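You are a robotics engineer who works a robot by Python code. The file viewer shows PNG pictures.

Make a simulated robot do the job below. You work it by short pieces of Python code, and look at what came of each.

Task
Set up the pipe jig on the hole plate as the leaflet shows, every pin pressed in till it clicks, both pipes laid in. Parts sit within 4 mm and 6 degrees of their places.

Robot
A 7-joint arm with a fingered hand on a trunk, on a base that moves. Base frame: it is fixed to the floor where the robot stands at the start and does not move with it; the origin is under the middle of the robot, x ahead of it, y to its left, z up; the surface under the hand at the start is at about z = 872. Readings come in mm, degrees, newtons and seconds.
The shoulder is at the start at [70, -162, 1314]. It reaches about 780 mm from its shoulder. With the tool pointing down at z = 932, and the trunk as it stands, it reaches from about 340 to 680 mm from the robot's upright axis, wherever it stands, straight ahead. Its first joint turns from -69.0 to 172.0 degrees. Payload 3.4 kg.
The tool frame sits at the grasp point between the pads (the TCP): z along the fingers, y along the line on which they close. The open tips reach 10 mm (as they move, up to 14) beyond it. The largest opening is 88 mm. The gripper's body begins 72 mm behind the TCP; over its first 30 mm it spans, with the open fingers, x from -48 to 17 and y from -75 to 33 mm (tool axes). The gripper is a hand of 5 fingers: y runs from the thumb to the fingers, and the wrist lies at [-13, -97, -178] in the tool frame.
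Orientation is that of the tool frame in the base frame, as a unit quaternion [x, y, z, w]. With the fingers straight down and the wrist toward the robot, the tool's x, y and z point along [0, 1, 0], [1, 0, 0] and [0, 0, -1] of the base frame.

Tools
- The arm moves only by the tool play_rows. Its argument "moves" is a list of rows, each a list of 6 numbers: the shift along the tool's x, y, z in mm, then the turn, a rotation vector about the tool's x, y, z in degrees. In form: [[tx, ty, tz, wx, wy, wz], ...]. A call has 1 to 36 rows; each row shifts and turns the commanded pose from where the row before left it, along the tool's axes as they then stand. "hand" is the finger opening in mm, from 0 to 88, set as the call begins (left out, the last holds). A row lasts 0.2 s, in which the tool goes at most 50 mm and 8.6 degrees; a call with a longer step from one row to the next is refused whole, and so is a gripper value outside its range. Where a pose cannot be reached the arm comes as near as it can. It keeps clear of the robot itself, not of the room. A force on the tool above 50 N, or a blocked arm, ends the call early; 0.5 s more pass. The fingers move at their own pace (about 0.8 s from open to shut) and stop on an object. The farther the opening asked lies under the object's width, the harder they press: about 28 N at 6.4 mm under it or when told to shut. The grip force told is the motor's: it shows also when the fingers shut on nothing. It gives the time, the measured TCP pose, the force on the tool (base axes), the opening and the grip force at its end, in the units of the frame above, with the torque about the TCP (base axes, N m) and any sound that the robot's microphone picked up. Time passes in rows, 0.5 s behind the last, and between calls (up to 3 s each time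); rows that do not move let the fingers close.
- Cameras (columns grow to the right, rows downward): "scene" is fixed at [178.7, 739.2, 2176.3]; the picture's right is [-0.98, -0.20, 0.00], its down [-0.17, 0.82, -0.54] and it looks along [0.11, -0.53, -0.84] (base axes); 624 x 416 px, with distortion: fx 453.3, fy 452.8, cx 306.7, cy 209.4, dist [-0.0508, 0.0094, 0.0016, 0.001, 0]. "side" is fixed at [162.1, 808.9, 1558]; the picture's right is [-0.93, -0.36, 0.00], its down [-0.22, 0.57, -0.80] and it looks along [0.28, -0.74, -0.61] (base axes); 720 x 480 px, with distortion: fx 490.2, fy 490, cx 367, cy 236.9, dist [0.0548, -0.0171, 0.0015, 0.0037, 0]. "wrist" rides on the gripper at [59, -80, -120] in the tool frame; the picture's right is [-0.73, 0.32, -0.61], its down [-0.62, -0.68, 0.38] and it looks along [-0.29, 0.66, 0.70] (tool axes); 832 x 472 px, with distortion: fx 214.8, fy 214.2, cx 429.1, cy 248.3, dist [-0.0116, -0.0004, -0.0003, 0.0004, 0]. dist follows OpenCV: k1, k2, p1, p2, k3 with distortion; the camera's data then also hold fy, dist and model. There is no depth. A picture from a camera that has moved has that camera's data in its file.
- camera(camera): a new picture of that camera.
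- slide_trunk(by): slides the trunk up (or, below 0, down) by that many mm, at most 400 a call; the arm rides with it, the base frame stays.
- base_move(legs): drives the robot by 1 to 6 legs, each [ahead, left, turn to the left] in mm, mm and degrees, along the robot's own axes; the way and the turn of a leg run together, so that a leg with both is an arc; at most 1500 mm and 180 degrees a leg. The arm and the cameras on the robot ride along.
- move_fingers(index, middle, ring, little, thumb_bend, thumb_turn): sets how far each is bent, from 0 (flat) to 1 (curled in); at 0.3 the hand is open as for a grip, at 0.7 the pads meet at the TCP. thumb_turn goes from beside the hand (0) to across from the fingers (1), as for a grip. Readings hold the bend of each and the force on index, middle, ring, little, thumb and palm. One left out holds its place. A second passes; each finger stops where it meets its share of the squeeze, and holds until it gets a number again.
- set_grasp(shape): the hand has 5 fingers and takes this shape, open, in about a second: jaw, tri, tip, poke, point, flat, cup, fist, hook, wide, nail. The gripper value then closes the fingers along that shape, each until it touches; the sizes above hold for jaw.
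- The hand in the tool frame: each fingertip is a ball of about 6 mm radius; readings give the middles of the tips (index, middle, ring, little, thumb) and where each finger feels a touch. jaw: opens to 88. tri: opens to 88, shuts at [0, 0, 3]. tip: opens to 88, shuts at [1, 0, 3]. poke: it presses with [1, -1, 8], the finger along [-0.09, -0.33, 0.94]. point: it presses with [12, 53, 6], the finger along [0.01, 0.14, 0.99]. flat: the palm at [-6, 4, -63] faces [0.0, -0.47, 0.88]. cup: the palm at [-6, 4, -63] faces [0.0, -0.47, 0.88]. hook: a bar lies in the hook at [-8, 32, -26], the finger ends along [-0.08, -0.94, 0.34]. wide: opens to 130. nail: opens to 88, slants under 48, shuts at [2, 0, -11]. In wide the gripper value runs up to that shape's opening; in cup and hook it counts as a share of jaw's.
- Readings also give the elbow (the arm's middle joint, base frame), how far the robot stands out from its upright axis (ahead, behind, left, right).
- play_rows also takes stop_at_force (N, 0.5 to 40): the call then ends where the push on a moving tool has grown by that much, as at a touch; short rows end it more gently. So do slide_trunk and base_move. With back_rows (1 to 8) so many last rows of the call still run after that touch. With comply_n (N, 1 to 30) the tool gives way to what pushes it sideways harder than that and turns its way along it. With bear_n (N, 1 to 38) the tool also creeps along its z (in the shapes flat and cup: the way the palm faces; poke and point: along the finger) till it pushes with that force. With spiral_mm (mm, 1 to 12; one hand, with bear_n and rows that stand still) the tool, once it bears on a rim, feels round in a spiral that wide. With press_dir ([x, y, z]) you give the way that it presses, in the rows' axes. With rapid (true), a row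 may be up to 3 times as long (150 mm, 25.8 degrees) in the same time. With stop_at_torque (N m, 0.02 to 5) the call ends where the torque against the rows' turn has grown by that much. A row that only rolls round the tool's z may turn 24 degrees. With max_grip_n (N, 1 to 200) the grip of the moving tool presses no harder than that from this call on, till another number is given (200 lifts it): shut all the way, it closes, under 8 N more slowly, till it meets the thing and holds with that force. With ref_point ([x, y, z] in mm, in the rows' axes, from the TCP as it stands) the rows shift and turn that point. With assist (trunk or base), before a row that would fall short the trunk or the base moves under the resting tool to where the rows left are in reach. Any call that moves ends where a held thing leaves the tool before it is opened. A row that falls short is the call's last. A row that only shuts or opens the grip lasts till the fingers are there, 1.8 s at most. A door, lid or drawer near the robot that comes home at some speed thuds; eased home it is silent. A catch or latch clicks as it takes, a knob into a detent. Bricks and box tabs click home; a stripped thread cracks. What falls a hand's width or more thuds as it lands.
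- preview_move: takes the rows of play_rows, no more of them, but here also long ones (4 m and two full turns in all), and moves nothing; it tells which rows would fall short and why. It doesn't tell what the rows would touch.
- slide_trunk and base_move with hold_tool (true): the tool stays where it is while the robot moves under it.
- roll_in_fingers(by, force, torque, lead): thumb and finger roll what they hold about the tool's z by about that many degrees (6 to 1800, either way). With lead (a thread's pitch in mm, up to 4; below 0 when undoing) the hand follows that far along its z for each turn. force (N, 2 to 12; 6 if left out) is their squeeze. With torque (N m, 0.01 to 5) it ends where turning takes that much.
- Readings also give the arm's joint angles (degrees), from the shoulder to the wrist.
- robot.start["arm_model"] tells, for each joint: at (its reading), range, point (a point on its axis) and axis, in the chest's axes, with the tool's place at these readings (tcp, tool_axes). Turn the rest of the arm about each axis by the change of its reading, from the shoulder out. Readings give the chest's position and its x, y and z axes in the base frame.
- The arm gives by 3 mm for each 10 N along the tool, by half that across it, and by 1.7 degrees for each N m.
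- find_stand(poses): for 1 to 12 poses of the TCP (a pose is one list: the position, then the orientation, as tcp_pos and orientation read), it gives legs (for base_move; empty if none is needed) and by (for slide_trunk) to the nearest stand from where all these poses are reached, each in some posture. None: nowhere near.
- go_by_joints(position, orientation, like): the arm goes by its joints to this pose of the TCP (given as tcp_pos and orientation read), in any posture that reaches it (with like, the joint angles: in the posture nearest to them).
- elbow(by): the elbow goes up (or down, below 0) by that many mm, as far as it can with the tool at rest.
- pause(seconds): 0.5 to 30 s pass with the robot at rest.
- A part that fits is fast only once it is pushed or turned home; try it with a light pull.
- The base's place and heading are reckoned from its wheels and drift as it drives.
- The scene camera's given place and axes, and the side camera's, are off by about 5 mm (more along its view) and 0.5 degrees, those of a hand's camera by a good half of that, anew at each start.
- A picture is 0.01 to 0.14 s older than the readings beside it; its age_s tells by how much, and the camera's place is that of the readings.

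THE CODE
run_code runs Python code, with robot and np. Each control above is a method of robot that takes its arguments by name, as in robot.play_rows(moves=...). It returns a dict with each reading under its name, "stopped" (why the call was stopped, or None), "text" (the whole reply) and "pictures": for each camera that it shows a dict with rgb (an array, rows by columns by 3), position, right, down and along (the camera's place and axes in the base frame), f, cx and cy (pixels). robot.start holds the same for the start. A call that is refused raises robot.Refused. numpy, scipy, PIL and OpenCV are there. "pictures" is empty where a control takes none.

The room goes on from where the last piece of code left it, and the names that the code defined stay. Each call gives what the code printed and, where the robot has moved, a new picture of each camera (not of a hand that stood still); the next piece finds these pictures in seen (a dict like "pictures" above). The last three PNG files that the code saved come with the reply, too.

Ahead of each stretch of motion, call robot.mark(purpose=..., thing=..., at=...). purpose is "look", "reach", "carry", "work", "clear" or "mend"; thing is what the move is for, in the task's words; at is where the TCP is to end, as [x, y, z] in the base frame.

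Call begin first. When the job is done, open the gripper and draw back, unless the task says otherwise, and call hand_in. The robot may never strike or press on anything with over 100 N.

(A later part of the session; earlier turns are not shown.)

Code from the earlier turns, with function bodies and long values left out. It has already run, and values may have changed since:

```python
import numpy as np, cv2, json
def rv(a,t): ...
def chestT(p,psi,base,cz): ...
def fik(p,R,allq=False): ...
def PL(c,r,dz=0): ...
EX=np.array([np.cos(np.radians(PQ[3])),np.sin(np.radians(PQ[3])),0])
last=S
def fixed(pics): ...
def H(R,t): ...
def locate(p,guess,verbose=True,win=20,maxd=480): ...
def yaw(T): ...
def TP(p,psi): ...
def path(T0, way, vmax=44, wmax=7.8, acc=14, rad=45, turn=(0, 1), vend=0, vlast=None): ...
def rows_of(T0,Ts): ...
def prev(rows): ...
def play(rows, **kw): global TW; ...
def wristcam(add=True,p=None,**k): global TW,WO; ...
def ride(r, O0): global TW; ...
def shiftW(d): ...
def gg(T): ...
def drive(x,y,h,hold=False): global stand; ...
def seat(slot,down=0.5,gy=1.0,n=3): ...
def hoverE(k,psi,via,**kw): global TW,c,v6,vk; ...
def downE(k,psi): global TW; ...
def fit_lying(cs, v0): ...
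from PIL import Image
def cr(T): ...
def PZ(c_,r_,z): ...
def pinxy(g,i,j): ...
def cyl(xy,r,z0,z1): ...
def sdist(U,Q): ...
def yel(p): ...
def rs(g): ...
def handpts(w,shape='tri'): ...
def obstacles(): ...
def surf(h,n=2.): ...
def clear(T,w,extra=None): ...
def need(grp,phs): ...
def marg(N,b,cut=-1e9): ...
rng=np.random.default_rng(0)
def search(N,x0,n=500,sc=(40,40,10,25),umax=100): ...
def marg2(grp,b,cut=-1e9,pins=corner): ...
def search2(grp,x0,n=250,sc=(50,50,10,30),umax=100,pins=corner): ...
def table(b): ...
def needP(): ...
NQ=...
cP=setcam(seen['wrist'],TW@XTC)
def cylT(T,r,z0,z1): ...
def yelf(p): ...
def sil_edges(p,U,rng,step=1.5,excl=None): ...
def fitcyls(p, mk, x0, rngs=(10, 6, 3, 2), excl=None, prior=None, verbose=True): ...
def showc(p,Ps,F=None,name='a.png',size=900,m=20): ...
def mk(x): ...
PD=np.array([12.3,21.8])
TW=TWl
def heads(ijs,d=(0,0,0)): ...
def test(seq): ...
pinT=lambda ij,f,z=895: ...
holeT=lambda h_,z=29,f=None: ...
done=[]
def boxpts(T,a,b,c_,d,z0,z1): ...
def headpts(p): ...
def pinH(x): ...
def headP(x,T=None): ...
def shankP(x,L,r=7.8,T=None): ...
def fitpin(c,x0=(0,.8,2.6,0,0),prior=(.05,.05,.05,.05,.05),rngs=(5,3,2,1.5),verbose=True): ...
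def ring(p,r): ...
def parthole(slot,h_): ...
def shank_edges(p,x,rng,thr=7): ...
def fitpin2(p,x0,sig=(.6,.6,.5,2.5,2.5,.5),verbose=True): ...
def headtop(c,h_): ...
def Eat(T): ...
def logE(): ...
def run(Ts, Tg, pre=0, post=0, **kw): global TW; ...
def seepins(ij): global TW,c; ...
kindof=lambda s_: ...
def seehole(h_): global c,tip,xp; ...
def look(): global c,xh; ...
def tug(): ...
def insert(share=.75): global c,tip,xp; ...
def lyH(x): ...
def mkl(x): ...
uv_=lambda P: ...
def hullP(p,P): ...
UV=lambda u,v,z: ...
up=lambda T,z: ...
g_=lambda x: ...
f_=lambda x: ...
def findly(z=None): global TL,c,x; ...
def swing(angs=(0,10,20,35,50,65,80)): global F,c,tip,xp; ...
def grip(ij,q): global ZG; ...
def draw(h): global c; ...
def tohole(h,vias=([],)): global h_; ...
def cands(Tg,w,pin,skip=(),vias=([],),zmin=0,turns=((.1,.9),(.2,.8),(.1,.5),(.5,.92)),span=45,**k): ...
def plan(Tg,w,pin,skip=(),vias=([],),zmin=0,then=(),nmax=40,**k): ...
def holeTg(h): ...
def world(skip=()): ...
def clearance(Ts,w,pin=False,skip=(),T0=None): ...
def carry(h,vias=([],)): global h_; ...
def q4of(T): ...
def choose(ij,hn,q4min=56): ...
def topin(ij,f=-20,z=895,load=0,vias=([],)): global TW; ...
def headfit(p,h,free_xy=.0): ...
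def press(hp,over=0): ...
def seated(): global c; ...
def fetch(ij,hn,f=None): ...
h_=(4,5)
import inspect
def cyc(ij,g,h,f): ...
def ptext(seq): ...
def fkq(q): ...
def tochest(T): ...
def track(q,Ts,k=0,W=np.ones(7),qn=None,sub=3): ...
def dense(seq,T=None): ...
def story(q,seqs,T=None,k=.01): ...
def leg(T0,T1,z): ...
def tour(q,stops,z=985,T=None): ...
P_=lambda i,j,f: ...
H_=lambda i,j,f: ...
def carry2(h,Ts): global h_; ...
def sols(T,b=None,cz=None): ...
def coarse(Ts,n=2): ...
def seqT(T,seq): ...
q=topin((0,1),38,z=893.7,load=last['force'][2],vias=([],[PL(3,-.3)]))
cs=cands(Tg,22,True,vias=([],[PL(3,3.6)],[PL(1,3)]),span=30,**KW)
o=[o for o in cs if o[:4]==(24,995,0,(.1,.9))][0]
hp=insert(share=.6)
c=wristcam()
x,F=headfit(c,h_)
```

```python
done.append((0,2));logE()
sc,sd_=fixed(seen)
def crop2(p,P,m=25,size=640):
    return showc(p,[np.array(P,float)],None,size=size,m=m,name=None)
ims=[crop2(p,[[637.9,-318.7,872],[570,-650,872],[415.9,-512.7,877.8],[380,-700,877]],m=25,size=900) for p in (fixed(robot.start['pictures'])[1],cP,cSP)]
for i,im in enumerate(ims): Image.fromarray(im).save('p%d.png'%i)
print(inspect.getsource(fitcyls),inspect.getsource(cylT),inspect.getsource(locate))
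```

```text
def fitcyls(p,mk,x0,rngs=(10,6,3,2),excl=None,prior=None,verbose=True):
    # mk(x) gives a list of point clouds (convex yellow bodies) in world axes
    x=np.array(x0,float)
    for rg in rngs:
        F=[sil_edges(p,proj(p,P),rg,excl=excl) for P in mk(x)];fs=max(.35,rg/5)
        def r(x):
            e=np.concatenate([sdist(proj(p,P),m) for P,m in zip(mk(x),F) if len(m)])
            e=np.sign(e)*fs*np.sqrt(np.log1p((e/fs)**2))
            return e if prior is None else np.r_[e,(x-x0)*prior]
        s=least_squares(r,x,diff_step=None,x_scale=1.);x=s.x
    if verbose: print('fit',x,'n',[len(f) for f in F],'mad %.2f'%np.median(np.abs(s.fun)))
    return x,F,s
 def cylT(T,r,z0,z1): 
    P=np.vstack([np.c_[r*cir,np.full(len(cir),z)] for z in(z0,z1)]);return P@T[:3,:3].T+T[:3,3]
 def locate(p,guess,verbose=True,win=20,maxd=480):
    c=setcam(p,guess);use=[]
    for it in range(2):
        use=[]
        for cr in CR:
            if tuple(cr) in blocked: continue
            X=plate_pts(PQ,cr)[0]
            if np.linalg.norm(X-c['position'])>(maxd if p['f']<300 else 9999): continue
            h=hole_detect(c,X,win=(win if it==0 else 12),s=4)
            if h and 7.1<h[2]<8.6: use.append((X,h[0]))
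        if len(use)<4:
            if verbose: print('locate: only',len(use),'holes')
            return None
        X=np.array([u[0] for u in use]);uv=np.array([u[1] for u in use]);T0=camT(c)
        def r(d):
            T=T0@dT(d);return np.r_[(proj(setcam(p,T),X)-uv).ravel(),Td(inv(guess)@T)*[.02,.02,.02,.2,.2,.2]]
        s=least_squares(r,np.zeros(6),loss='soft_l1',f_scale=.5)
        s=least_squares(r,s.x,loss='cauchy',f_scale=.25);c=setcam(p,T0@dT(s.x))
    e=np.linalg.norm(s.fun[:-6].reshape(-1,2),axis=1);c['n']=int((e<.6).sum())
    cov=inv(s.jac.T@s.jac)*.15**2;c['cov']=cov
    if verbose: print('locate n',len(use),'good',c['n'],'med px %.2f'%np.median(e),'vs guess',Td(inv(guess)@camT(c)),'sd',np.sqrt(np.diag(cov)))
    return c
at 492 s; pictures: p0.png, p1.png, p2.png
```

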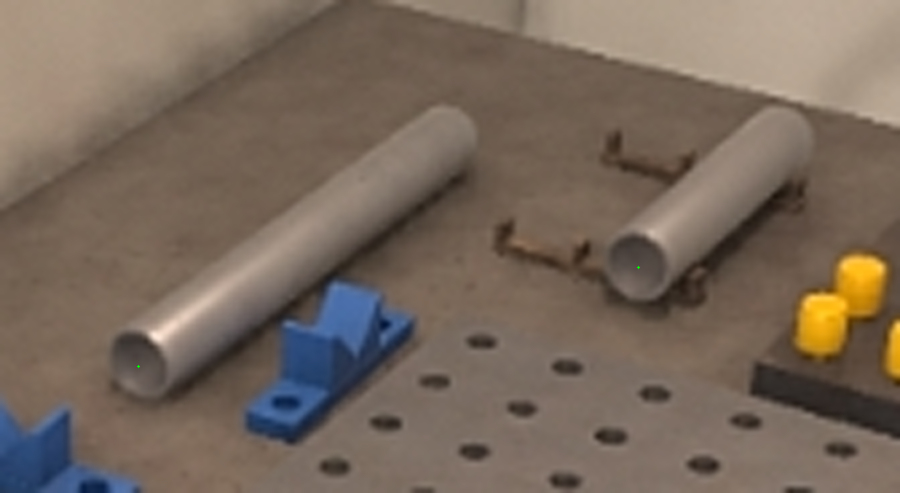

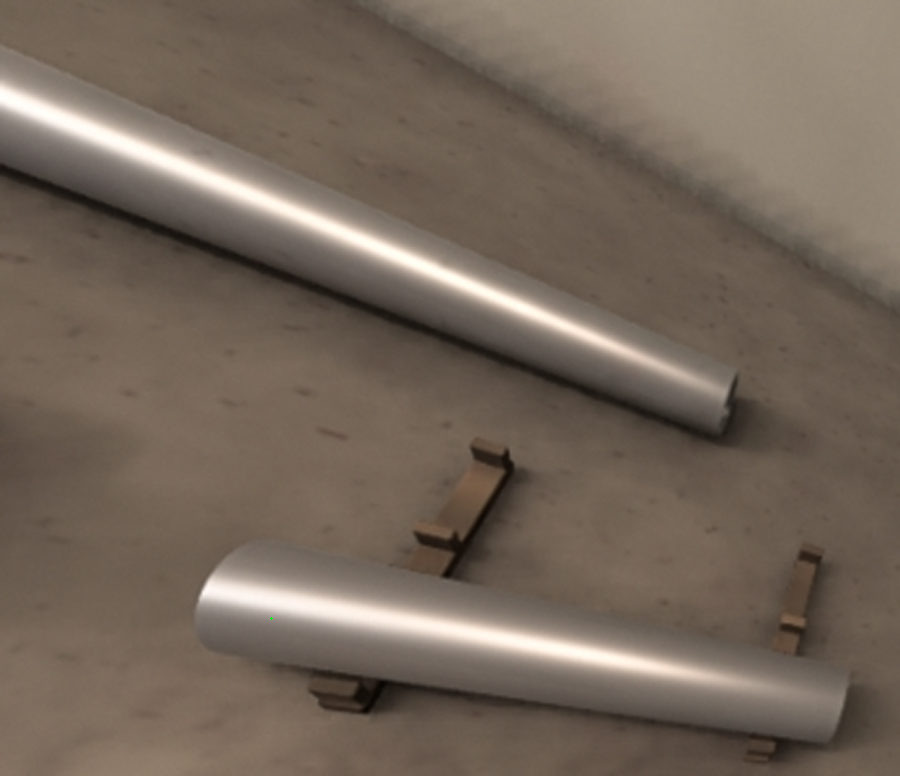

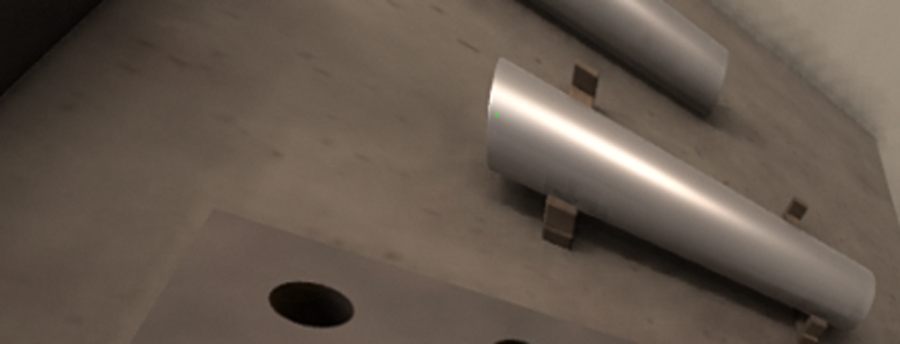

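```python
def mB(p,psi,b):
    P,R=chestT(p,psi,b[:3],b[3]);o=fik(P,R,True)
    if len(o)==2: return o[0],None,None
    m,Q,el=o
    m=np.minimum(m,np.where(m>-50,-Q[:,5]-5,m));m=np.where(Q[:,1]>85,m-100,m)
    k=np.argmax(m);return m[k],Q[k],el[k]
def margB(N,b,cut=-1e9):
    m=1e9
    for p,psi in N:
        m=min(m,mB(p,psi,b)[0])
        if m<cut: break
    return m
def searchB(N,x0,n=500,sc=(40,40,10,25),umax=100,fix=None):
    best=np.array(x0,float);bm=margB(N,best)
    for i in range(n):
        b=best+rng.normal(size=4)*np.array(sc)*(1 if i<n/2 else .4)
        if b[:2]@EX[:2]>umax or not 1200<b[3]<1450: continue
        m=margB(N,b,bm)
        if m>bm: best,bm=b,m
    return best.round(),bm
asP=lambda T:(T[:3,3],yaw(T))
NPIN=[asP(T) for T in (pinT((0,2),0,894),pinT((0,2),0,965),pinT((0,3),-20,894),pinT((0,3),-20,965),holeT((4,3),17,20),holeT((4,3),110,20),holeT((8,2),17,-22),holeT((8,2),80,-22))]
NLP=[((605,-485,870),-12),((590,-440,1000),-12),(PL(4,1,47),-12),(PL(4,1,120),-12)]
NSP=[((403,-575,878),-12),((403,-575,990),-12),(PL(5,4,47),78),(PL(5,4,115),78)]
import time;t=time.time()
for nm,N in (('pins',NPIN),('pipes',NLP+NSP),('all',NPIN+NLP+NSP)):
    b,m=searchB(N,(-29,-164,-4,1300),n=400);print(nm,b,round(m,1),[round(mB(p,s,b)[0]) for p,s in NPIN+NLP+NSP],round(time.time()-t))
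```

```text
pins [-165.   31.   -4. 1349.] 35.4 [36, 35, 36, 37, 37, 36, 37, 35, -193, -119, 26, 34, -95, -54, 36, 33] 4
pipes [ -78. -300.    6. 1262.] 17.5 [-30, -94, -25, -86, 16, 16, 5, 5, 18, 29, 18, 18, 32, 21, 30, 24] 7
all [ -59. -135.   17. 1299.] 6.2 [17, 6, 19, 7, 8, 6, 8, 9, 8, 35, 12, 9, 35, 23, 17, 9] 13
at 492 s; pictures: none, as the robot has not moved
```

```python
b0=list(last['robot x, y, heading'])+[1440]
print([round(mB(p,s,b0)[0]) for p,s in NPIN])
def solB(T,j3):
    mm,Q,el=sols(T);k=np.where((mm>3)&(Q[:,5]<0)&(Q[:,1]<85))[0];i=k[np.argmin(np.abs(Q[k,2]-j3))];return Q[i]
for first,g1,second,g2,hA,hB in (((0,2),0,(0,3),-25,(4,3),(8,2)),((0,3),-25,(0,2),-10,(8,2),(4,3)),((0,3),-35,(0,2),-10,(4,3),(8,2))):
  for j3 in (40,65,85):
    T0=pinT(first,g1,975);qs=solB(T0,j3);print(first,g1,j3,qs.round(0))
    story(qs,[('pick',[pinT(first,g1,894)])]+[(n,leg(a,b,985)) for n,a,b in (('hole',pinT(first,g1,894),holeT(hA,27)),('pick2',holeT(hA,27),pinT(second,g2,894)),('hole2',pinT(second,g2,894),holeT(hB,27)))],T0)
```

```text
[28, 23, 28, 26, 37, 15, 36, 25]
(0, 2) 0 40 [-60.  27.  46.  85. 101. -36. -63.]
pick             [-45.  26.  42.  65. 103. -39. -81.] min|j6| 37 j5 101..103 maxstep 6 err 0.0
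hole             [-26.  16. -11. 110.   2. -45.  12.] min|j6| 25 j5 2..102 maxstep 9 err 0.7
pick2            [-45.  28.  39.  62.  98. -24. -54.] min|j6| 17 j5 2..98 maxstep 13 err 30.7
hole2            [-25.  18.  14. 101.   2. -48.  35.] min|j6| 19 j5 2..95 maxstep 15 err 1.1
(0, 2) 0 65 [-44.  16.  63.  85.  80. -58. -63.]
pick             [-37.  19.  57.  65.  86. -51. -80.] min|j6| 51 j5 81..86 maxstep 6 err 0.0
hole             [-27.  13.  -8. 110.   4. -45.   7.] min|j6| 41 j5 4..86 maxstep 6 err 0.0
pick2            [-45.  28.  39.  62.  98. -24. -54.] min|j6| 17 j5 4..98 maxstep 12 err 28.7
hole2            [-25.  18.  14. 101.   2. -48.  35.] min|j6| 19 j5 2..95 maxstep 15 err 1.1
(0, 2) 0 85 [-32.  12.  76.  85.  68. -72. -67.]
pick             [-29.  15.  68.  65.  74. -60. -81.] min|j6| 60 j5 69..74 maxstep 6 err 0.0
hole             [-27.  10.  -5. 110.   5. -45.   2.] min|j6| 45 j5 5..77 maxstep 6 err 0.0
pick2            [-45.  28.  39.  62.  98. -24. -54.] min|j6| 17 j5 5..98 maxstep 12 err 26.5
hole2            [-25.  18.  14. 101.   2. -48.  35.] min|j6| 19 j5 2..95 maxstep 15 err 1.1
(0, 3) -25 40 [-60.  28.  46.  83.  82. -26. -27.]
pick             [-43.  27.  42.  62.  94. -26. -53.] min|j6| 25 j5 84..94 maxstep 8 err 0.0
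hole             [-25.  17.  15. 101.   2. -48.  34.] min|j6| 23 j5 2..90 maxstep 13 err 0.0
pick2            [-58.  46.   7.  70.  20.  13.  45.] min|j6| 1 j5 3..61 maxstep 23 err 292.4
hole2            [-24.  24. -19. 110.  -2. -45.  26.] min|j6| 2 j5 -2..27 maxstep 10 err 188.4
(0, 3) -25 65 [-43.  18.  64.  83.  68. -47. -36.]
pick             [-36.  21.  57.  62.  78. -37. -54.] min|j6| 37 j5 69..78 maxstep 6 err 0.0
hole             [-23.  12.  19. 101.   3. -48.  26.] min|j6| 38 j5 3..76 maxstep 7 err 0.0
pick2            [-58.  45.   8.  70.  18.  13.  47.] min|j6| 2 j5 4..69 maxstep 31 err 316.4
hole2            [-24.  25. -19. 110.  -3. -45.  27.] min|j6| 2 j5 -3..26 maxstep 10 err 186.4
(0, 3) -25 85 [-25.  12.  83.  83.  54. -66. -48.]
pick             [-24.  16.  76.  62.  62. -51. -62.] min|j6| 51 j5 55..62 maxstep 6 err 0.0
hole             [-20.   4.  27. 101.   5. -49.  13.] min|j6| 49 j5 5..61 maxstep 6 err 0.0
pick2            [-47.  25.  39.  70. 100. -29. -67.] min|j6| 17 j5 6..100 maxstep 22 err 30.4
hole2            [-26.  17. -11. 110.   2. -44.  14.] min|j6| 24 j5 2..98 maxstep 9 err 2.6
(0, 3) -35 40 [-60.  28.  44.  87.  60. -24.   2.]
pick             [-52.  35.  24.  67.  81.  -7. -13.] min|j6| 7 j5 61..81 maxstep 11 err 0.0
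hole             [-25.  22. -16. 110.  -1. -44.  22.] min|j6| 12 j5 -1..67 maxstep 6 err 0.0
pick2            [-58.  45.   8.  70.  18.  13.  47.] min|j6| 5 j5 -0..62 maxstep 26 err 294.4
hole2            [-26.  27.   5. 101.  -1. -47.  49.] min|j6| 1 j5 -1..25 maxstep 10 err 185.9
(0, 3) -35 65 [-38.  13.  68.  87.  54. -50. -24.]
pick             [-34.  17.  59.  67.  64. -35. -37.] min|j6| 35 j5 55..64 maxstep 6 err 0.0
hole             [-26.  16. -11. 110.   2. -45.  13.] min|j6| 37 j5 2..61 maxstep 6 err 0.0
pick2            [-58.  45.   8.  70.  15.  13.  49.] min|j6| 7 j5 2..70 maxstep 32 err 310.6
hole2            [-27.  27.   5. 101.  -1. -47.  50.] min|j6| 1 j5 -1..24 maxstep 10 err 183.3
(0, 3) -35 85 [-19.   9.  88.  87.  43. -66. -41.]
pick             [-19.  12.  81.  67.  50. -50. -51.] min|j6| 50 j5 44..50 maxstep 6 err 0.0
hole             [-27.   9.  -4. 110.   6. -45.   1.] min|j6| 45 j5 6..49 maxstep 6 err 0.0
pick2            [-47.  25.  39.  70. 100. -29. -67.] min|j6| 14 j5 5..100 maxstep 18 err 60.2
hole2            [-24.  15.  16. 101.   2. -48.  31.] min|j6| 23 j5 2..98 maxstep 15 err 2.1
at 492 s; pictures: none, as the robot has not moved
```

```python
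Cw=H(np.array(last['chest axes']).T,last['chest position'])
def fkW(q):
    P,R,J,pt=fkq(q);return Cw@H(R,P),(pt@Cw[:3,:3].T+Cw[:3,3])
qr=track(last['joint angles'],dense([shiftW([0,0,85])]),.01)[-1,:7];print(qr.round(0))
for zt,f in ((985,0),(985,15)):
 for j3 in (40,65):
  qs=solB(pinT((0,2),f,zt),j3);print(zt,f,qs.round(0))
  Ts=[fkW(qr+(qs-qr)*s)[0] for s in np.linspace(0,1,13)]
  cl=clearance(Ts,38,False,T0=Ts[0])
  for s,T,c_ in zip(np.linspace(0,1,13),Ts,cl): print('   %.2f'%s,T[:3,3].round(0),'tilt %.0f'%np.degrees(np.arccos(-T[2,2])),'cl %.0f'%c_[0],'elbow',fkW(qr+(qs-qr)*s)[1][3].round(0))
```

```text
[  87.   12. -147.   99.  159.   15.  -66.]
985 0 [-62.  27.  47.  87. 100. -37. -61.]
   0.00 [ 458.   30. 1001.] tilt 1 cl 16 elbow [ 437. -211. 1399.]
   0.08 [ 399.  124. 1018.] tilt 18 cl 16 elbow [ 424. -212. 1339.]
   0.17 [ 370.  189. 1057.] tilt 33 cl 16 elbow [ 399. -215. 1285.]
   0.25 [ 374.  222. 1097.] tilt 47 cl 16 elbow [ 364. -220. 1238.]
   0.33 [ 402.  221. 1122.] tilt 57 cl 16 elbow [ 321. -228. 1199.]
   0.42 [ 440.  188. 1121.] tilt 63 cl 16 elbow [ 272. -238. 1169.]
   0.50 [ 472.  126. 1093.] tilt 64 cl 16 elbow [ 217. -250. 1150.]
   0.58 [ 483.   39. 1045.] tilt 61 cl 16 elbow [ 159. -263. 1143.]
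   0.67 [464. -65. 990.] tilt 54 cl 16 elbow [ 100. -277. 1149.]
   0.75 [ 411. -181.  943.] tilt 43 cl 4 elbow [  42. -292. 1168.]
   0.83 [ 331. -302.  920.] tilt 30 cl -5 elbow [ -11. -307. 1199.]
   0.92 [ 235. -419.  932.] tilt 16 cl 16 elbow [ -56. -321. 1243.]
code234:10: RuntimeWarning: invalid value encountered in arccos
  for s,T,c_ in zip(np.linspace(0,1,13),Ts,cl): print('   %.2f'%s,T[:3,3].round(0),'tilt %.0f'%np.degrees(np.arccos(-T[2,2])),'cl %.0f'%c_[0],'elbow',fkW(qr+(qs-qr)*s)[1][3].round(0))
   1.00 [ 137. -526.  984.] tilt nan cl 16 elbow [ -90. -333. 1296.]
985 0 [-45.  16.  64.  87.  80. -59. -61.]
   0.00 [ 458.   30. 1001.] tilt 1 cl 16 elbow [ 437. -211. 1399.]
   0.08 [ 403.  137. 1034.] tilt 18 cl 16 elbow [ 427. -207. 1347.]
   0.17 [ 378.  210. 1092.] tilt 34 cl 16 elbow [ 408. -205. 1299.]
   0.25 [ 387.  245. 1153.] tilt 48 cl 16 elbow [ 381. -205. 1255.]
   0.33 [ 425.  243. 1198.] tilt 59 cl 16 elbow [ 348. -209. 1218.]
   0.42 [ 477.  205. 1213.] tilt 66 cl 16 elbow [ 308. -215. 1186.]
   0.50 [ 526.  138. 1194.] tilt 68 cl 16 elbow [ 262. -223. 1161.]
   0.58 [ 554.   45. 1146.] tilt 65 cl 16 elbow [ 211. -233. 1145.]
   0.67 [ 548.  -66. 1080.] tilt 58 cl 16 elbow [ 156. -244. 1138.]
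   0.75 [ 499. -188. 1013.] tilt 47 cl 16 elbow [  99. -256. 1142.]
   0.83 [ 407. -312.  964.] tilt 33 cl 10 elbow [  41. -267. 1158.]
   0.92 [ 282. -428.  950.] tilt 17 cl -5 elbow [ -13. -277. 1186.]
   1.00 [ 137. -526.  984.] tilt nan cl 16 elbow [ -62. -284. 1225.]
985 15 [-60.  30.  48.  80. 108. -48. -80.]
   0.00 [ 458.   30. 1001.] tilt 1 cl 16 elbow [ 437. -211. 1399.]
   0.08 [ 403.  121. 1017.] tilt 17 cl 16 elbow [ 424. -213. 1340.]
   0.17 [ 378.  183. 1053.] tilt 32 cl 16 elbow [ 399. -218. 1287.]
   0.25 [ 384.  212. 1089.] tilt 44 cl 16 elbow [ 366. -225. 1241.]
   0.33 [ 412.  209. 1110.] tilt 54 cl 16 elbow [ 324. -234. 1202.]
   0.42 [ 448.  173. 1106.] tilt 59 cl 16 elbow [ 276. -245. 1173.]
   0.50 [ 476.  110. 1077.] tilt 60 cl 16 elbow [ 222. -258. 1154.]
   0.58 [ 482.   23. 1030.] tilt 57 cl 16 elbow [ 166. -273. 1147.]
   0.67 [459. -81. 977.] tilt 50 cl 16 elbow [ 108. -288. 1152.]
   0.75 [ 405. -196.  935.] tilt 40 cl 2 elbow [  52. -304. 1170.]
   0.83 [ 325. -312.  917.] tilt 28 cl -7 elbow [   1. -320. 1200.]
   0.92 [ 231. -425.  932.] tilt 14 cl 16 elbow [ -42. -334. 1242.]
   1.00 [ 137. -526.  984.] tilt nan cl 16 elbow [ -76. -347. 1292.]
985 15 [-43.  20.  65.  80.  84. -69. -77.]
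   0.00 [ 458.   30. 1001.] tilt 1 cl 16 elbow [ 437. -211. 1399.]
   0.08 [ 408.  134. 1033.] tilt 18 cl 16 elbow [ 427. -208. 1347.]
   0.17 [ 388.  203. 1088.] tilt 33 cl 16 elbow [ 408. -208. 1300.]
   0.25 [ 401.  235. 1144.] tilt 46 cl 16 elbow [ 382. -211. 1258.]
   0.33 [ 439.  229. 1183.] tilt 56 cl 16 elbow [ 349. -216. 1221.]
   0.42 [ 489.  190. 1193.] tilt 62 cl 16 elbow [ 311. -224. 1190.]
   0.50 [ 533.  120. 1171.] tilt 63 cl 16 elbow [ 266. -234. 1165.]
   0.58 [ 555.   26. 1123.] tilt 60 cl 16 elbow [ 217. -246. 1149.]
   0.67 [ 543.  -85. 1060.] tilt 53 cl 16 elbow [ 163. -259. 1142.]
   0.75 [ 489. -205.  999.] tilt 43 cl 16 elbow [ 107. -272. 1146.]
   0.83 [ 397. -324.  957.] tilt 30 cl 8 elbow [  52. -285. 1161.]
   0.92 [ 275. -434.  949.] tilt 15 cl -0 elbow [  -2. -296. 1188.]
   1.00 [ 137. -526.  984.] tilt nan cl 16 elbow [ -49. -305. 1226.]
at 492 s; pictures: none, as the robot has not moved
```

```python
TW0=TW.copy()
for ij,f in (((0,2),0),((0,2),-10),((0,3),-30)):
  Tg=pinT(ij,f,894);print(ij,f,'cl',clearance([Tg],37,False,(ij,),T0=Tg)[0,0])
  for via in ([],[PL(3,1.5)]):
    for turn in ((.08,.5),(.1,.65),(.1,.9)):
        z=1005;Ts=path(TW,[np.r_[TW[:2,3],z]]+[np.r_[v[:2],z] for v in via]+[np.r_[Tg[:2,3],z-25],Tg],rad=30,turn=turn,acc=12)
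        # is some pose on the way out of reach with the wrist bent the present way?
        mA=[]
        for T in Ts:
            mm,Q,el=sols(T);k=(Q[:,5]>0)&(Q[:,4]>0);mA.append(mm[k].max())
        print('  ',len(via),turn,len(Ts),'worst A margin %.0f'%min(mA),'cl %.0f'%clearance(Ts,38,False,(ij,(0,2)))[3:-3,0].min(),str(prev(rows_of(TW,Ts)))[:70])
```

```text
(0, 2) 0 cl 11.714229717525075
   0 (0.08, 0.5) 26 worst A margin -12 cl 16 row 5, 8 (row 5: joint 3, 5 at its end (1 is at the shoulder); short b
   0 (0.1, 0.65) 24 worst A margin -12 cl 16 None
   0 (0.1, 0.9) 22 worst A margin -9 cl 16 None
   1 (0.08, 0.5) 26 worst A margin -7 cl 16 row 5, 8 (row 5: joint 3, 5 at its end (1 is at the shoulder); short b
   1 (0.1, 0.65) 24 worst A margin -9 cl 16 None
   1 (0.1, 0.9) 23 worst A margin -8 cl 16 None
(0, 2) -10 cl 11.704656194338853
   0 (0.08, 0.5) 27 worst A margin -11 cl 16 row 5, 7, 10, 14, 26, 27 (row 5: joint 3, 5 at its end (1 is at the sh
   0 (0.1, 0.65) 25 worst A margin -11 cl 16 None
   0 (0.1, 0.9) 23 worst A margin -13 cl 16 None
   1 (0.08, 0.5) 28 worst A margin -10 cl 16 row 5, 7, 9, 12 (row 5: joint 3, 5 at its end (1 is at the shoulder); 
   1 (0.1, 0.65) 26 worst A margin -10 cl 16 None
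   1 (0.1, 0.9) 23 worst A margin -5 cl 16 None
(0, 3) -30 cl 11.70879936294811
   0 (0.08, 0.5) 30 worst A margin -10 cl 16 row 5, 7, 9, 11, 13, 15, 17, 26, 27, 28, 29, 30 (row 5: joint 3, 5 at 
   0 (0.1, 0.65) 28 worst A margin -10 cl 16 None
   0 (0.1, 0.9) 25 worst A margin -9 cl 16 None
   1 (0.08, 0.5) 31 worst A margin -13 cl 16 row 5, 7, 9, 11, 13, 15, 17, 27, 28, 29, 30, 31 (row 5: joint 3, 5 at 
   1 (0.1, 0.65) 28 worst A margin -7 cl 16 None
   1 (0.1, 0.9) 25 worst A margin -5 cl 16 None
at 492 s; pictures: scene, wrist, side
```

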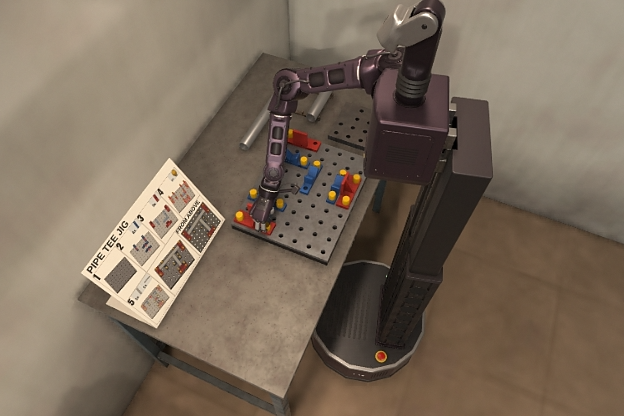

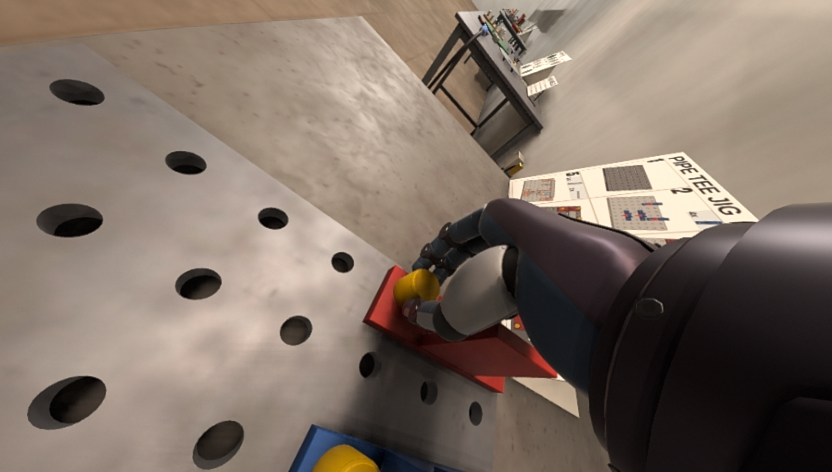

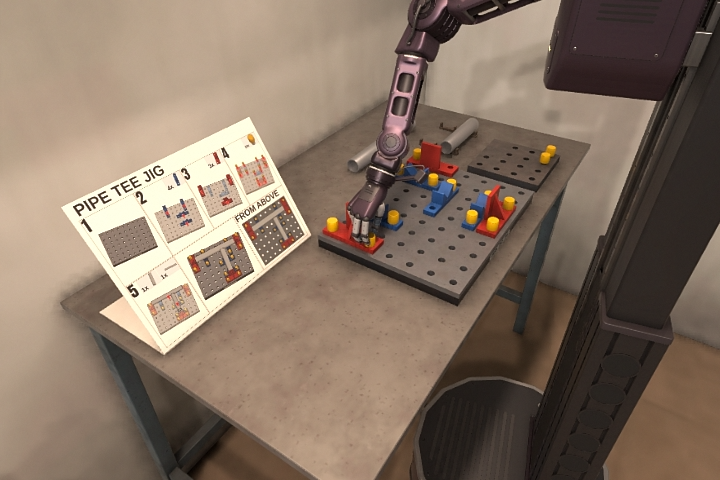

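```python
robot.mark(purpose='clear',thing='pin',at=(TW[:3,3]+[0,0,75]).round().tolist())
TW=shiftW([0,0,-.39*last['force'][2]])
r=play([[0]*6]+rows_of(TW,[shiftW([0,0,z]) for z in(6,22,46,66,75)]),hand=38)
c=wristcam();logE();print(TW[:3,3]-PL(0,2))
for h in ((0,0),(0,2),(2,2)):
    try: print(h,headfit(c,h)[0])
    except Exception as e: print(h,'-')
ij,f=(0,2),0;Tg=pinT(ij,f,893.7)@H(np.eye(3),[-.1,-.5,0])
for via in ([],[PL(3,1.5)]):
    for turn in ((0,.55),(0,.65),(0,.8)):
        z=1005;Ts=path(TW,[np.r_[TW[:2,3]+.15*(Tg[:2,3]-TW[:2,3]),z]]*(not via)+[np.r_[v[:2],z] for v in via]+[np.r_[Tg[:2,3],z-25],Tg],rad=30,turn=turn,acc=12)
        mA=[]
        for T in Ts:
            mm,Q,el=sols(T);k=(Q[:,5]>0)&(Q[:,4]>0);mA.append(mm[k].max())
        print('  ',len(via),turn,len(Ts),'worst A margin %.0f'%min(mA),'cl',clearance(Ts,38,False,(ij,))[:-3,0].min(),str(prev(rows_of(TW,Ts)))[:70])
```

```text
stopped None; time 494.2; tcp_pos [456.8, 19.6, 990.6]; force [0.7, 1.1, 0.1]; torque [0.02, -0.01, -0.02]; grip_width 38.8; finger_force 0.0; finger forces [0.0, 0.0, 0.1, 0.0, 0.0, 0.0]; joint angles [85.6, 11.9, -147.6, 96.9, 158.3, 15.1, -66.7]; cz 1437.6
locate n 11 good 11 med px 0.11 vs guess [-2.16  0.31 -1.02  0.17  0.38  0.01] sd [0.53 0.6  0.57 0.15 0.18 0.07]
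[ -0.26  -1.73 103.96]
(0, 0) [36.7 11.2  0.   0. ]
(0, 2) [36.3 11.5 -0.2  0.3]
(2, 2) [32.9 12.3  0.  -0.1]
   0 (0, 0.55) 23 worst A margin -11 cl 16.0 row 4 (row 4: joint 3, 5 at its end (1 is at the shoulder); short by 2
   0 (0, 0.65) 22 worst A margin -10 cl 16.0 None
   0 (0, 0.8) 21 worst A margin -13 cl 16.0 None
   1 (0, 0.55) 23 worst A margin -7 cl 16.0 None
   1 (0, 0.65) 22 worst A margin -6 cl 16.0 None
   1 (0, 0.8) 21 worst A margin -5 cl 16.0 None
at 494 s; pictures: scene, wrist, side
```

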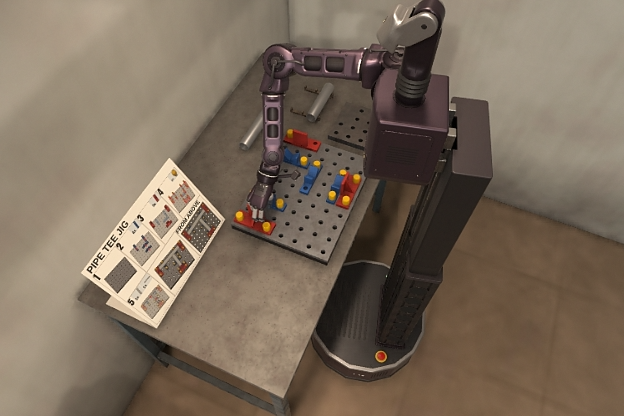

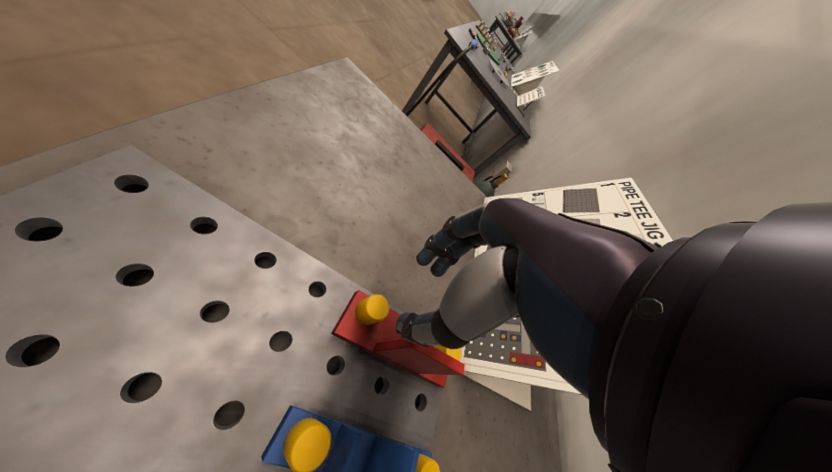

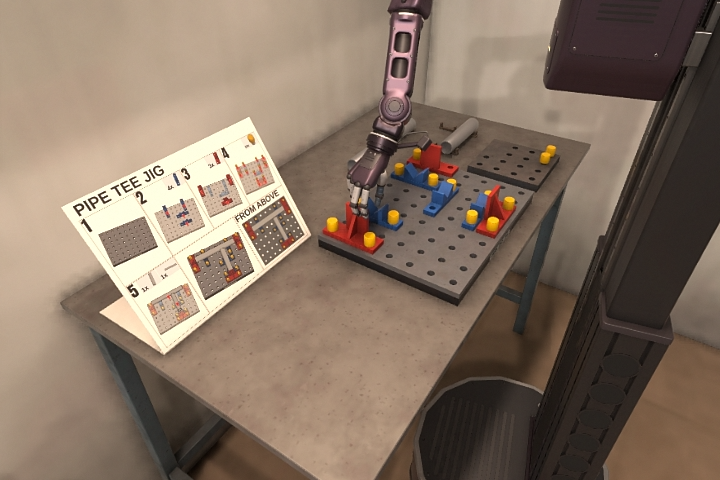

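```python
Th=up(Tg,38)
Ts=path(TW,[np.r_[TW[:2,3]+.15*(Tg[:2,3]-TW[:2,3]),1012],np.r_[Tg[:2,3],990],Th],rad=30,turn=(0,.8),acc=12)
robot.mark(purpose='reach',thing='pin',at=Tg[:3,3].round().tolist())
r=run(Ts,Th);print(r['elbow'])
q=seepins(ij);print(q)
```

```text
Traceback (most recent call last):
  File "code237", line 4, in <module>
    r=run(Ts,Th);print(r['elbow'])
  File "code135", line 35, in run
    if f: raise RuntimeError(f)
          ^^^^^^^^^^^^^^^^^^^^^
RuntimeError: row 4 (row 4: joint 3, 5 at its end (1 is at the shoulder); short by 11.0 mm and 2.0 degrees; another posture of the arm reaches the last pose; with assist the robot looks for a place from which the rows are in reach)
at 494 s; pictures: scene, wrist, side
```

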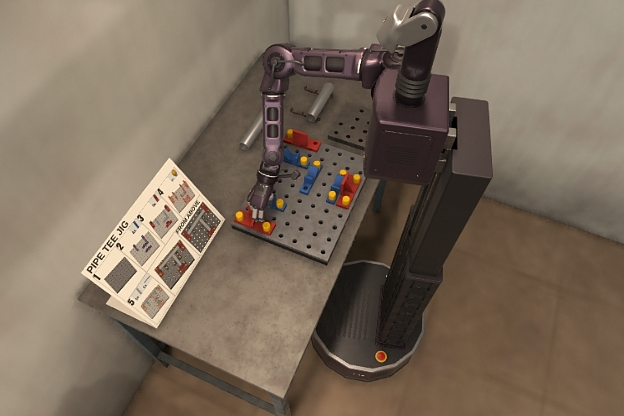

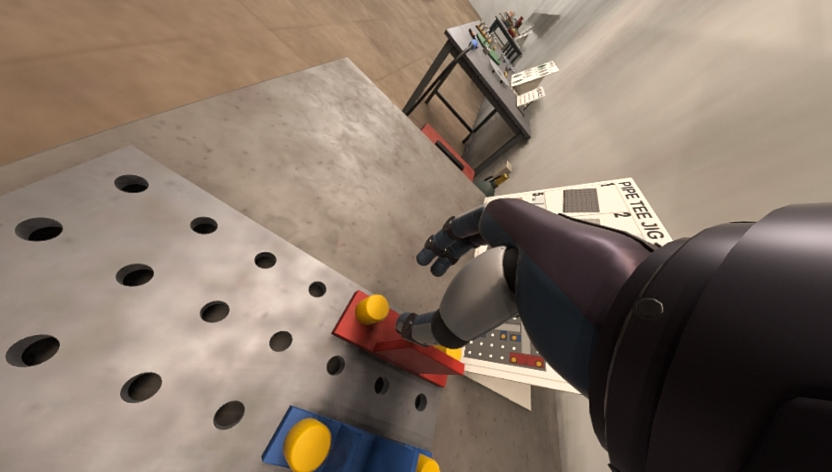

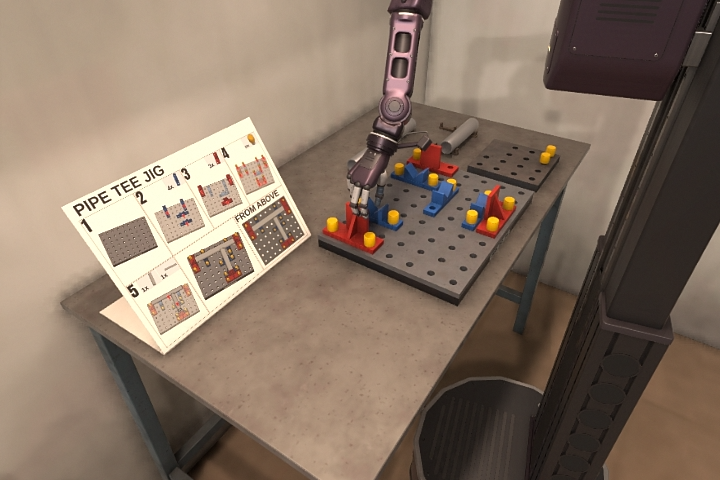

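```python
qr=np.array(last['joint angles']);Cw=H(np.array(last['chest axes']).T,last['chest position']);res=[]
for s_ in (.1,.2,.3,.4,.5):
  for z in (1000,1020):
    for f in (85,70,55,40):
        p=np.r_[TW[:2,3]+s_*(Tg[:2,3]-TW[:2,3]),z];T=TP(p,f-12.14)
        mm,Q,el=sols(T);k=np.where((mm>8)&(Q[:,5]<-18)&(Q[:,1]<85))[0]
        for i in k:
            qs=Q[i]
            if qs[2]>20: continue
            Ts=[fkW(qr+(qs-qr)*s)[0] for s in np.linspace(0,1,9)];P=np.array([t[:3,3] for t in Ts])
            L=np.linalg.norm(np.diff(P,axis=0),axis=1).sum();tilt=max(np.degrees(np.arccos(min(1,-t[2,2]))) for t in Ts)
            res.append((L-np.linalg.norm(P[-1]-P[0]),P[:,2].min(),tilt,np.abs(qs-qr).max(),s_,z,f,qs))
res=[r_ for r_ in res if r_[1]>985];res.sort(key=lambda r_:r_[0]+2*r_[2])
for r_ in res[:14]: print(np.round(r_[:7]),r_[4],r_[7].round(0))
```

```text
[  56.  988.   14.  133.    0. 1020.   85.] 0.2 [  75.   49. -129.  119.   25.  -20.   36.]
[  46.  988.   21.   94.    0. 1020.   85.] 0.4 [ 43.  77. -97. 123.  64. -19. -26.]
[  54.  988.   18.  112.    0. 1020.   85.] 0.3 [  58.   65. -111.  122.   46.  -22.    1.]
[  62.  988.   15.  131.    0. 1000.   85.] 0.2 [  69.   49. -124.  115.   28.  -20.   30.]
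[  63.  988.   19.  155.    0. 1020.   70.] 0.3 [  69.   63. -128.  127.    3.  -26.   57.]
[  68.  988.   19.  110.    0. 1000.   85.] 0.3 [  50.   64. -103.  119.   48.  -22.   -4.]
[  81.  988.   13.  148.    0. 1020.   85.] 0.1 [  83.   32. -137.  112.   11.  -19.   65.]
[  71.  988.   19.  154.    0. 1000.   70.] 0.3 [  60.   62. -121.  123.    4.  -25.   53.]
[  84.  988.   13.  145.    0. 1000.   85.] 0.1 [  78.   33. -133.  109.   14.  -18.   59.]
[  67.  988.   23.   92.    0. 1000.   85.] 0.4 [ 31.  75. -87. 119.  66. -19. -31.]
[  80.  988.   17.  119.    0. 1020.   85.] 0.2 [  64.   53. -114.  119.   40.  -25.   16.]
[  88.  988.   14.  129.    0. 1020.   85.] 0.1 [  76.   37. -127.  112.   29.  -22.   41.]
[  95.  988.   14.  127.    0. 1000.   85.] 0.1 [  71.   38. -123.  109.   31.  -22.   35.]
[  78.  988.   24.  169.    0. 1020.   55.] 0.4 [  53.   76. -117.  131.  -11.  -30.   68.]
at 494 s; pictures: none, as the robot has not moved
```

```python
def onward(T): return path(T,[np.r_[Tg[:2,3],985],Tg],rad=30,turn=(0,.75),acc=12)
n=0
for r_ in res:
    qs=r_[7]
    if qs[2]<-95: continue
    T=fkW(qs)[0];Ts=onward(T);Q=track(qs,Ts,.01)
    if Q[-1,5]<0 and Q[:,7].max()<12:
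        print(np.round(r_[:7]),r_[4],qs.round(0),'->',Q[-1].round(0),'min|j6| %.0f'%np.abs(Q[:,5]).min(),'step %.0f'%np.abs(np.diff(Q[:,:7],axis=0)).max());n+=1
    if n>12: break
```

```text
[  95.  988.   28.  130.    0. 1020.   70.] 0.4 [ 28.  78. -85. 127.  28. -20.  18.] -> [-21.  72. -80.  65. -89. -48. 172.  12.] min|j6| 14 step 41
[ 110.  988.   25.  103.    0. 1020.   85.] 0.3 [ 38.  67. -87. 122.  55. -29. -13.] -> [-26.  71. -74.  65. -91. -47. 172.  12.] min|j6| 12 step 41
[ 113.  988.   29.  129.    0. 1000.   70.] 0.4 [ 19.  75. -77. 123.  30. -20.  13.] -> [-32.  71. -63.  65. -95. -44. 172.  12.] min|j6| 12 step 40
[ 134.  988.   22.  109.    0. 1000.   85.] 0.2 [ 45.  54. -92. 115.  49. -31.  -3.] -> [-29.  71. -68.  65. -93. -45. 172.  12.] min|j6| 20 step 25
[ 150.  988.   29.  128.    0. 1020.   70.] 0.3 [ 31.  67. -82. 127.  30. -32.  19.] -> [-24.  72. -76.  65. -90. -47. 172.  12.] min|j6| 22 step 29
[ 152.  988.   33.  155.    0. 1020.   55.] 0.4 [ 16.  77. -75. 131.   3. -29.  49.] -> [-21.  72. -80.  65. -89. -48. 172.  12.] min|j6| 24 step 26
[ 173.  988.   25.  132.    0. 1000.   70.] 0.2 [ 40.  54. -90. 119.  26. -36.  27.] -> [-25.  72. -75.  65. -91. -47. 172.  12.] min|j6| 29 step 21
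[ 164.  988.   29.  128.    0. 1000.   70.] 0.3 [ 24.  65. -76. 123.  31. -31.  15.] -> [-31.  71. -66.  65. -94. -45. 172.  12.] min|j6| 20 step 28
[ 176.  988.   26.  106.    0. 1020.   85.] 0.2 [ 37.  55. -80. 119.  52. -39.  -8.] -> [-29.  71. -69.  65. -93. -46. 172.  12.] min|j6| 21 step 28
[ 164.  988.   34.  155.    0. 1000.   55.] 0.4 [  9.  74. -70. 127.   3. -28.  46.] -> [-27.  71. -72.  65. -92. -46. 172.  12.] min|j6| 23 step 27
[ 191.  988.   22.  108.    0. 1020.   85.] 0.1 [ 47.  44. -88. 112.  50. -40.   1.] -> [-26.  71. -73.  65. -92. -46. 172.  12.] min|j6| 28 step 21
[ 206.  988.   23.  108.    0. 1000.   85.] 0.1 [ 42.  43. -84. 109.  50. -40.  -4.] -> [-31.  71. -65.  65. -94. -45. 172.  12.] min|j6| 27 step 21
[ 196.  988.   32.  147.    0. 1020.   55.] 0.3 [ 24.  66. -78. 130.  11. -41.  44.] -> [-23.  72. -78.  65. -89. -48. 172.  12.] min|j6| 32 step 22
at 494 s; pictures: none, as the robot has not moved
```

```python
def obj2(x,cut=-1e9):
    b1=[x[0],x[1],x[2],x[3]];b2=[x[0],x[1],x[2],x[4]]
    m=margB(NLP+NSP,b2,cut)
    if m<cut: return m
    N=[asP(T) for T in (pinT((0,2),x[5],894),pinT((0,2),x[5],960),pinT((0,3),x[6],894),pinT((0,3),x[6],960),holeT((4,3),17,20),holeT((4,3),105,20),holeT((8,2),17,-22),holeT((8,2),75,-22))]
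    return min(m,margB(N,b1,cut))
for x0 in ((-80,-200,10,1400,1270,0,-10),(-130,-200,0,1400,1260,20,10)):
    best=np.array(x0,float);bm=obj2(best)
    for i in range(900):
        x=best+rng.normal(size=7)*np.array([30,30,8,20,15,10,10])*(1 if i<400 else .35)
        if not(1200<x[3]<1445 and 1200<x[4]<1445): continue
        m=obj2(x,bm)
        if m>bm: best,bm=x,m
    print(best.round(),round(bm,1))
```

```text
[-100. -219.   12. 1443. 1219.  -15.  -41.] 15.1
[ -93. -250.   15. 1444. 1273.   -9.  -20.] 13.8
at 494 s; pictures: none, as the robot has not moved
```

```python
import contextlib
@contextlib.contextmanager
def at_stand(b):
    global last
    keep=last;R=rv([0,0,1],np.radians(b[2]))
    last=dict(keep);last['robot x, y, heading']=list(b[:3]);last['chest position']=[b[0],b[1],b[3]];last['chest axes']=R.T.tolist()
    try: yield
    finally: last=keep
bN=(-95,-235,13,1440)
with at_stand(bN):
    for nm,T in (('p02@-10',pinT((0,2),-10,894)),('p02 hi',pinT((0,2),-10,965)),('p03@-25',pinT((0,3),-25,894)),('p03 hi',pinT((0,3),-25,965)),('h82',holeT((8,2),20,-22)),('h82 hi',holeT((8,2),80,-22)),('h43',holeT((4,3),20,18)),('h43 hi',holeT((4,3),105,18))):
        mm,Q,el=sols(T);print(nm)
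        k=np.where((mm>3)&(Q[:,5]<0)&(Q[:,1]<88))[0];k=k[np.argsort(Q[k,2])]
        for i in k[np.linspace(0,len(k)-1,min(4,len(k))).astype(int)] if len(k) else []: print('   m %.0f'%mm[i],Q[i].round(0),el[i].round(0))
```

```text
p02@-10
   m 6 [  33.   61. -133.  106.  -27.  -75.  162.] [ 146. -419. -151.]
   m 26 [-40.  56. -34. 106. -35. -52. 121.] [ -29. -406. -157.]
   m 18 [-48.  13.  14. 106.  -7. -30.  46.] [-134. -238. -219.]
   m 4 [ 30. -18. 129. 106.  25. -77. -99.] [ 206.  -85. -269.]
p02 hi
   m 7 [  21.   77. -112.  123.  -30.  -74.  146.] [  94. -453.  -93.]
   m 7 [-59.  58. -13. 123. -29. -55. 110.] [ -60. -417. -111.]
   m 9 [-57.  18.  17. 123.  -3. -40.  49.] [-159. -261. -181.]
   m 6 [-36. -17.  47. 123.  26. -51. -17.] [ -91.  -91. -255.]
p03@-25
   m 8 [  15.   68. -110.  103.  -23.  -69.  164.] [  99. -435. -137.]
   m 15 [-51.  43.  -9. 103. -27. -46. 110.] [ -90. -365. -166.]
   m 24 [-42.   1.  31. 103.   4. -33.  30.] [-119. -179. -244.]
   m 8 [ 35.  -8. 137. 103.  20. -73. -96.] [ 230. -134. -265.]
p03 hi
   m 5 [  44.   76. -141.  120.  -23.  -76.  166.] [ 120. -454.  -81.]
   m 5 [-61.  65. -14. 120. -25. -61. 129.] [ -36. -435.  -89.]
   m 12 [-54.  11.  27. 120.   1. -44.  48.] [-158. -228. -197.]
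   m 4 [-27. -19.  60. 120.  22. -55. -13.] [ -54.  -83. -273.]
h82
   m 11 [  65.   31. -136.   87.   26.  -64.  151.] [ 311. -302. -134.]
   m 7 [ 28.  40. -74.  87.   5. -74. 114.] [ 198. -335. -221.]
   m 11 [  2.  18. -21.  87. -18. -70.  76.] [ 107. -246. -295.]
   m 4 [  4. -19.  27.  87. -36. -49.  31.] [ 115.  -73. -295.]
h82 hi
   m 8 [  76.   35. -139.  101.   29.  -70.  151.] [ 320. -322.  -86.]
   m 4 [  61.   44. -115.  101.   22.  -77.  136.] [ 275. -355. -127.]
   m 9 [ -2.  -0.   3. 101. -26. -72.  47.] [  88. -158. -309.]
   m 9 [  0. -14.  17. 101. -32. -64.  31.] [ 100.  -90. -301.]
h43
   m 10 [  65.    9. -137.   77.   20.  -55.  131.] [ 343. -185. -147.]
   m 19 [ 39.  20. -88.  77.   3. -62.  93.] [ 260. -235. -234.]
   m 23 [ 13.   7. -40.  77. -16. -58.  55.] [ 160. -179. -296.]
   m 4 [  3. -19.   0.  77. -29. -45.  16.] [ 115.  -57. -290.]
h43 hi
   m 4 [  83.    8. -143.   97.   28.  -60.  137.] [ 374. -187.  -62.]
   m 7 [ 52.  26. -96.  97.  13. -74.  97.] [ 298. -267. -181.]
   m 4 [ 18.  15. -47.  97.  -7. -77.  56.] [ 183. -217. -283.]
   m 8 [  2. -15. -10.  97. -25. -65.  16.] [ 109.  -72. -295.]
at 494 s; pictures: none, as the robot has not moved
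```

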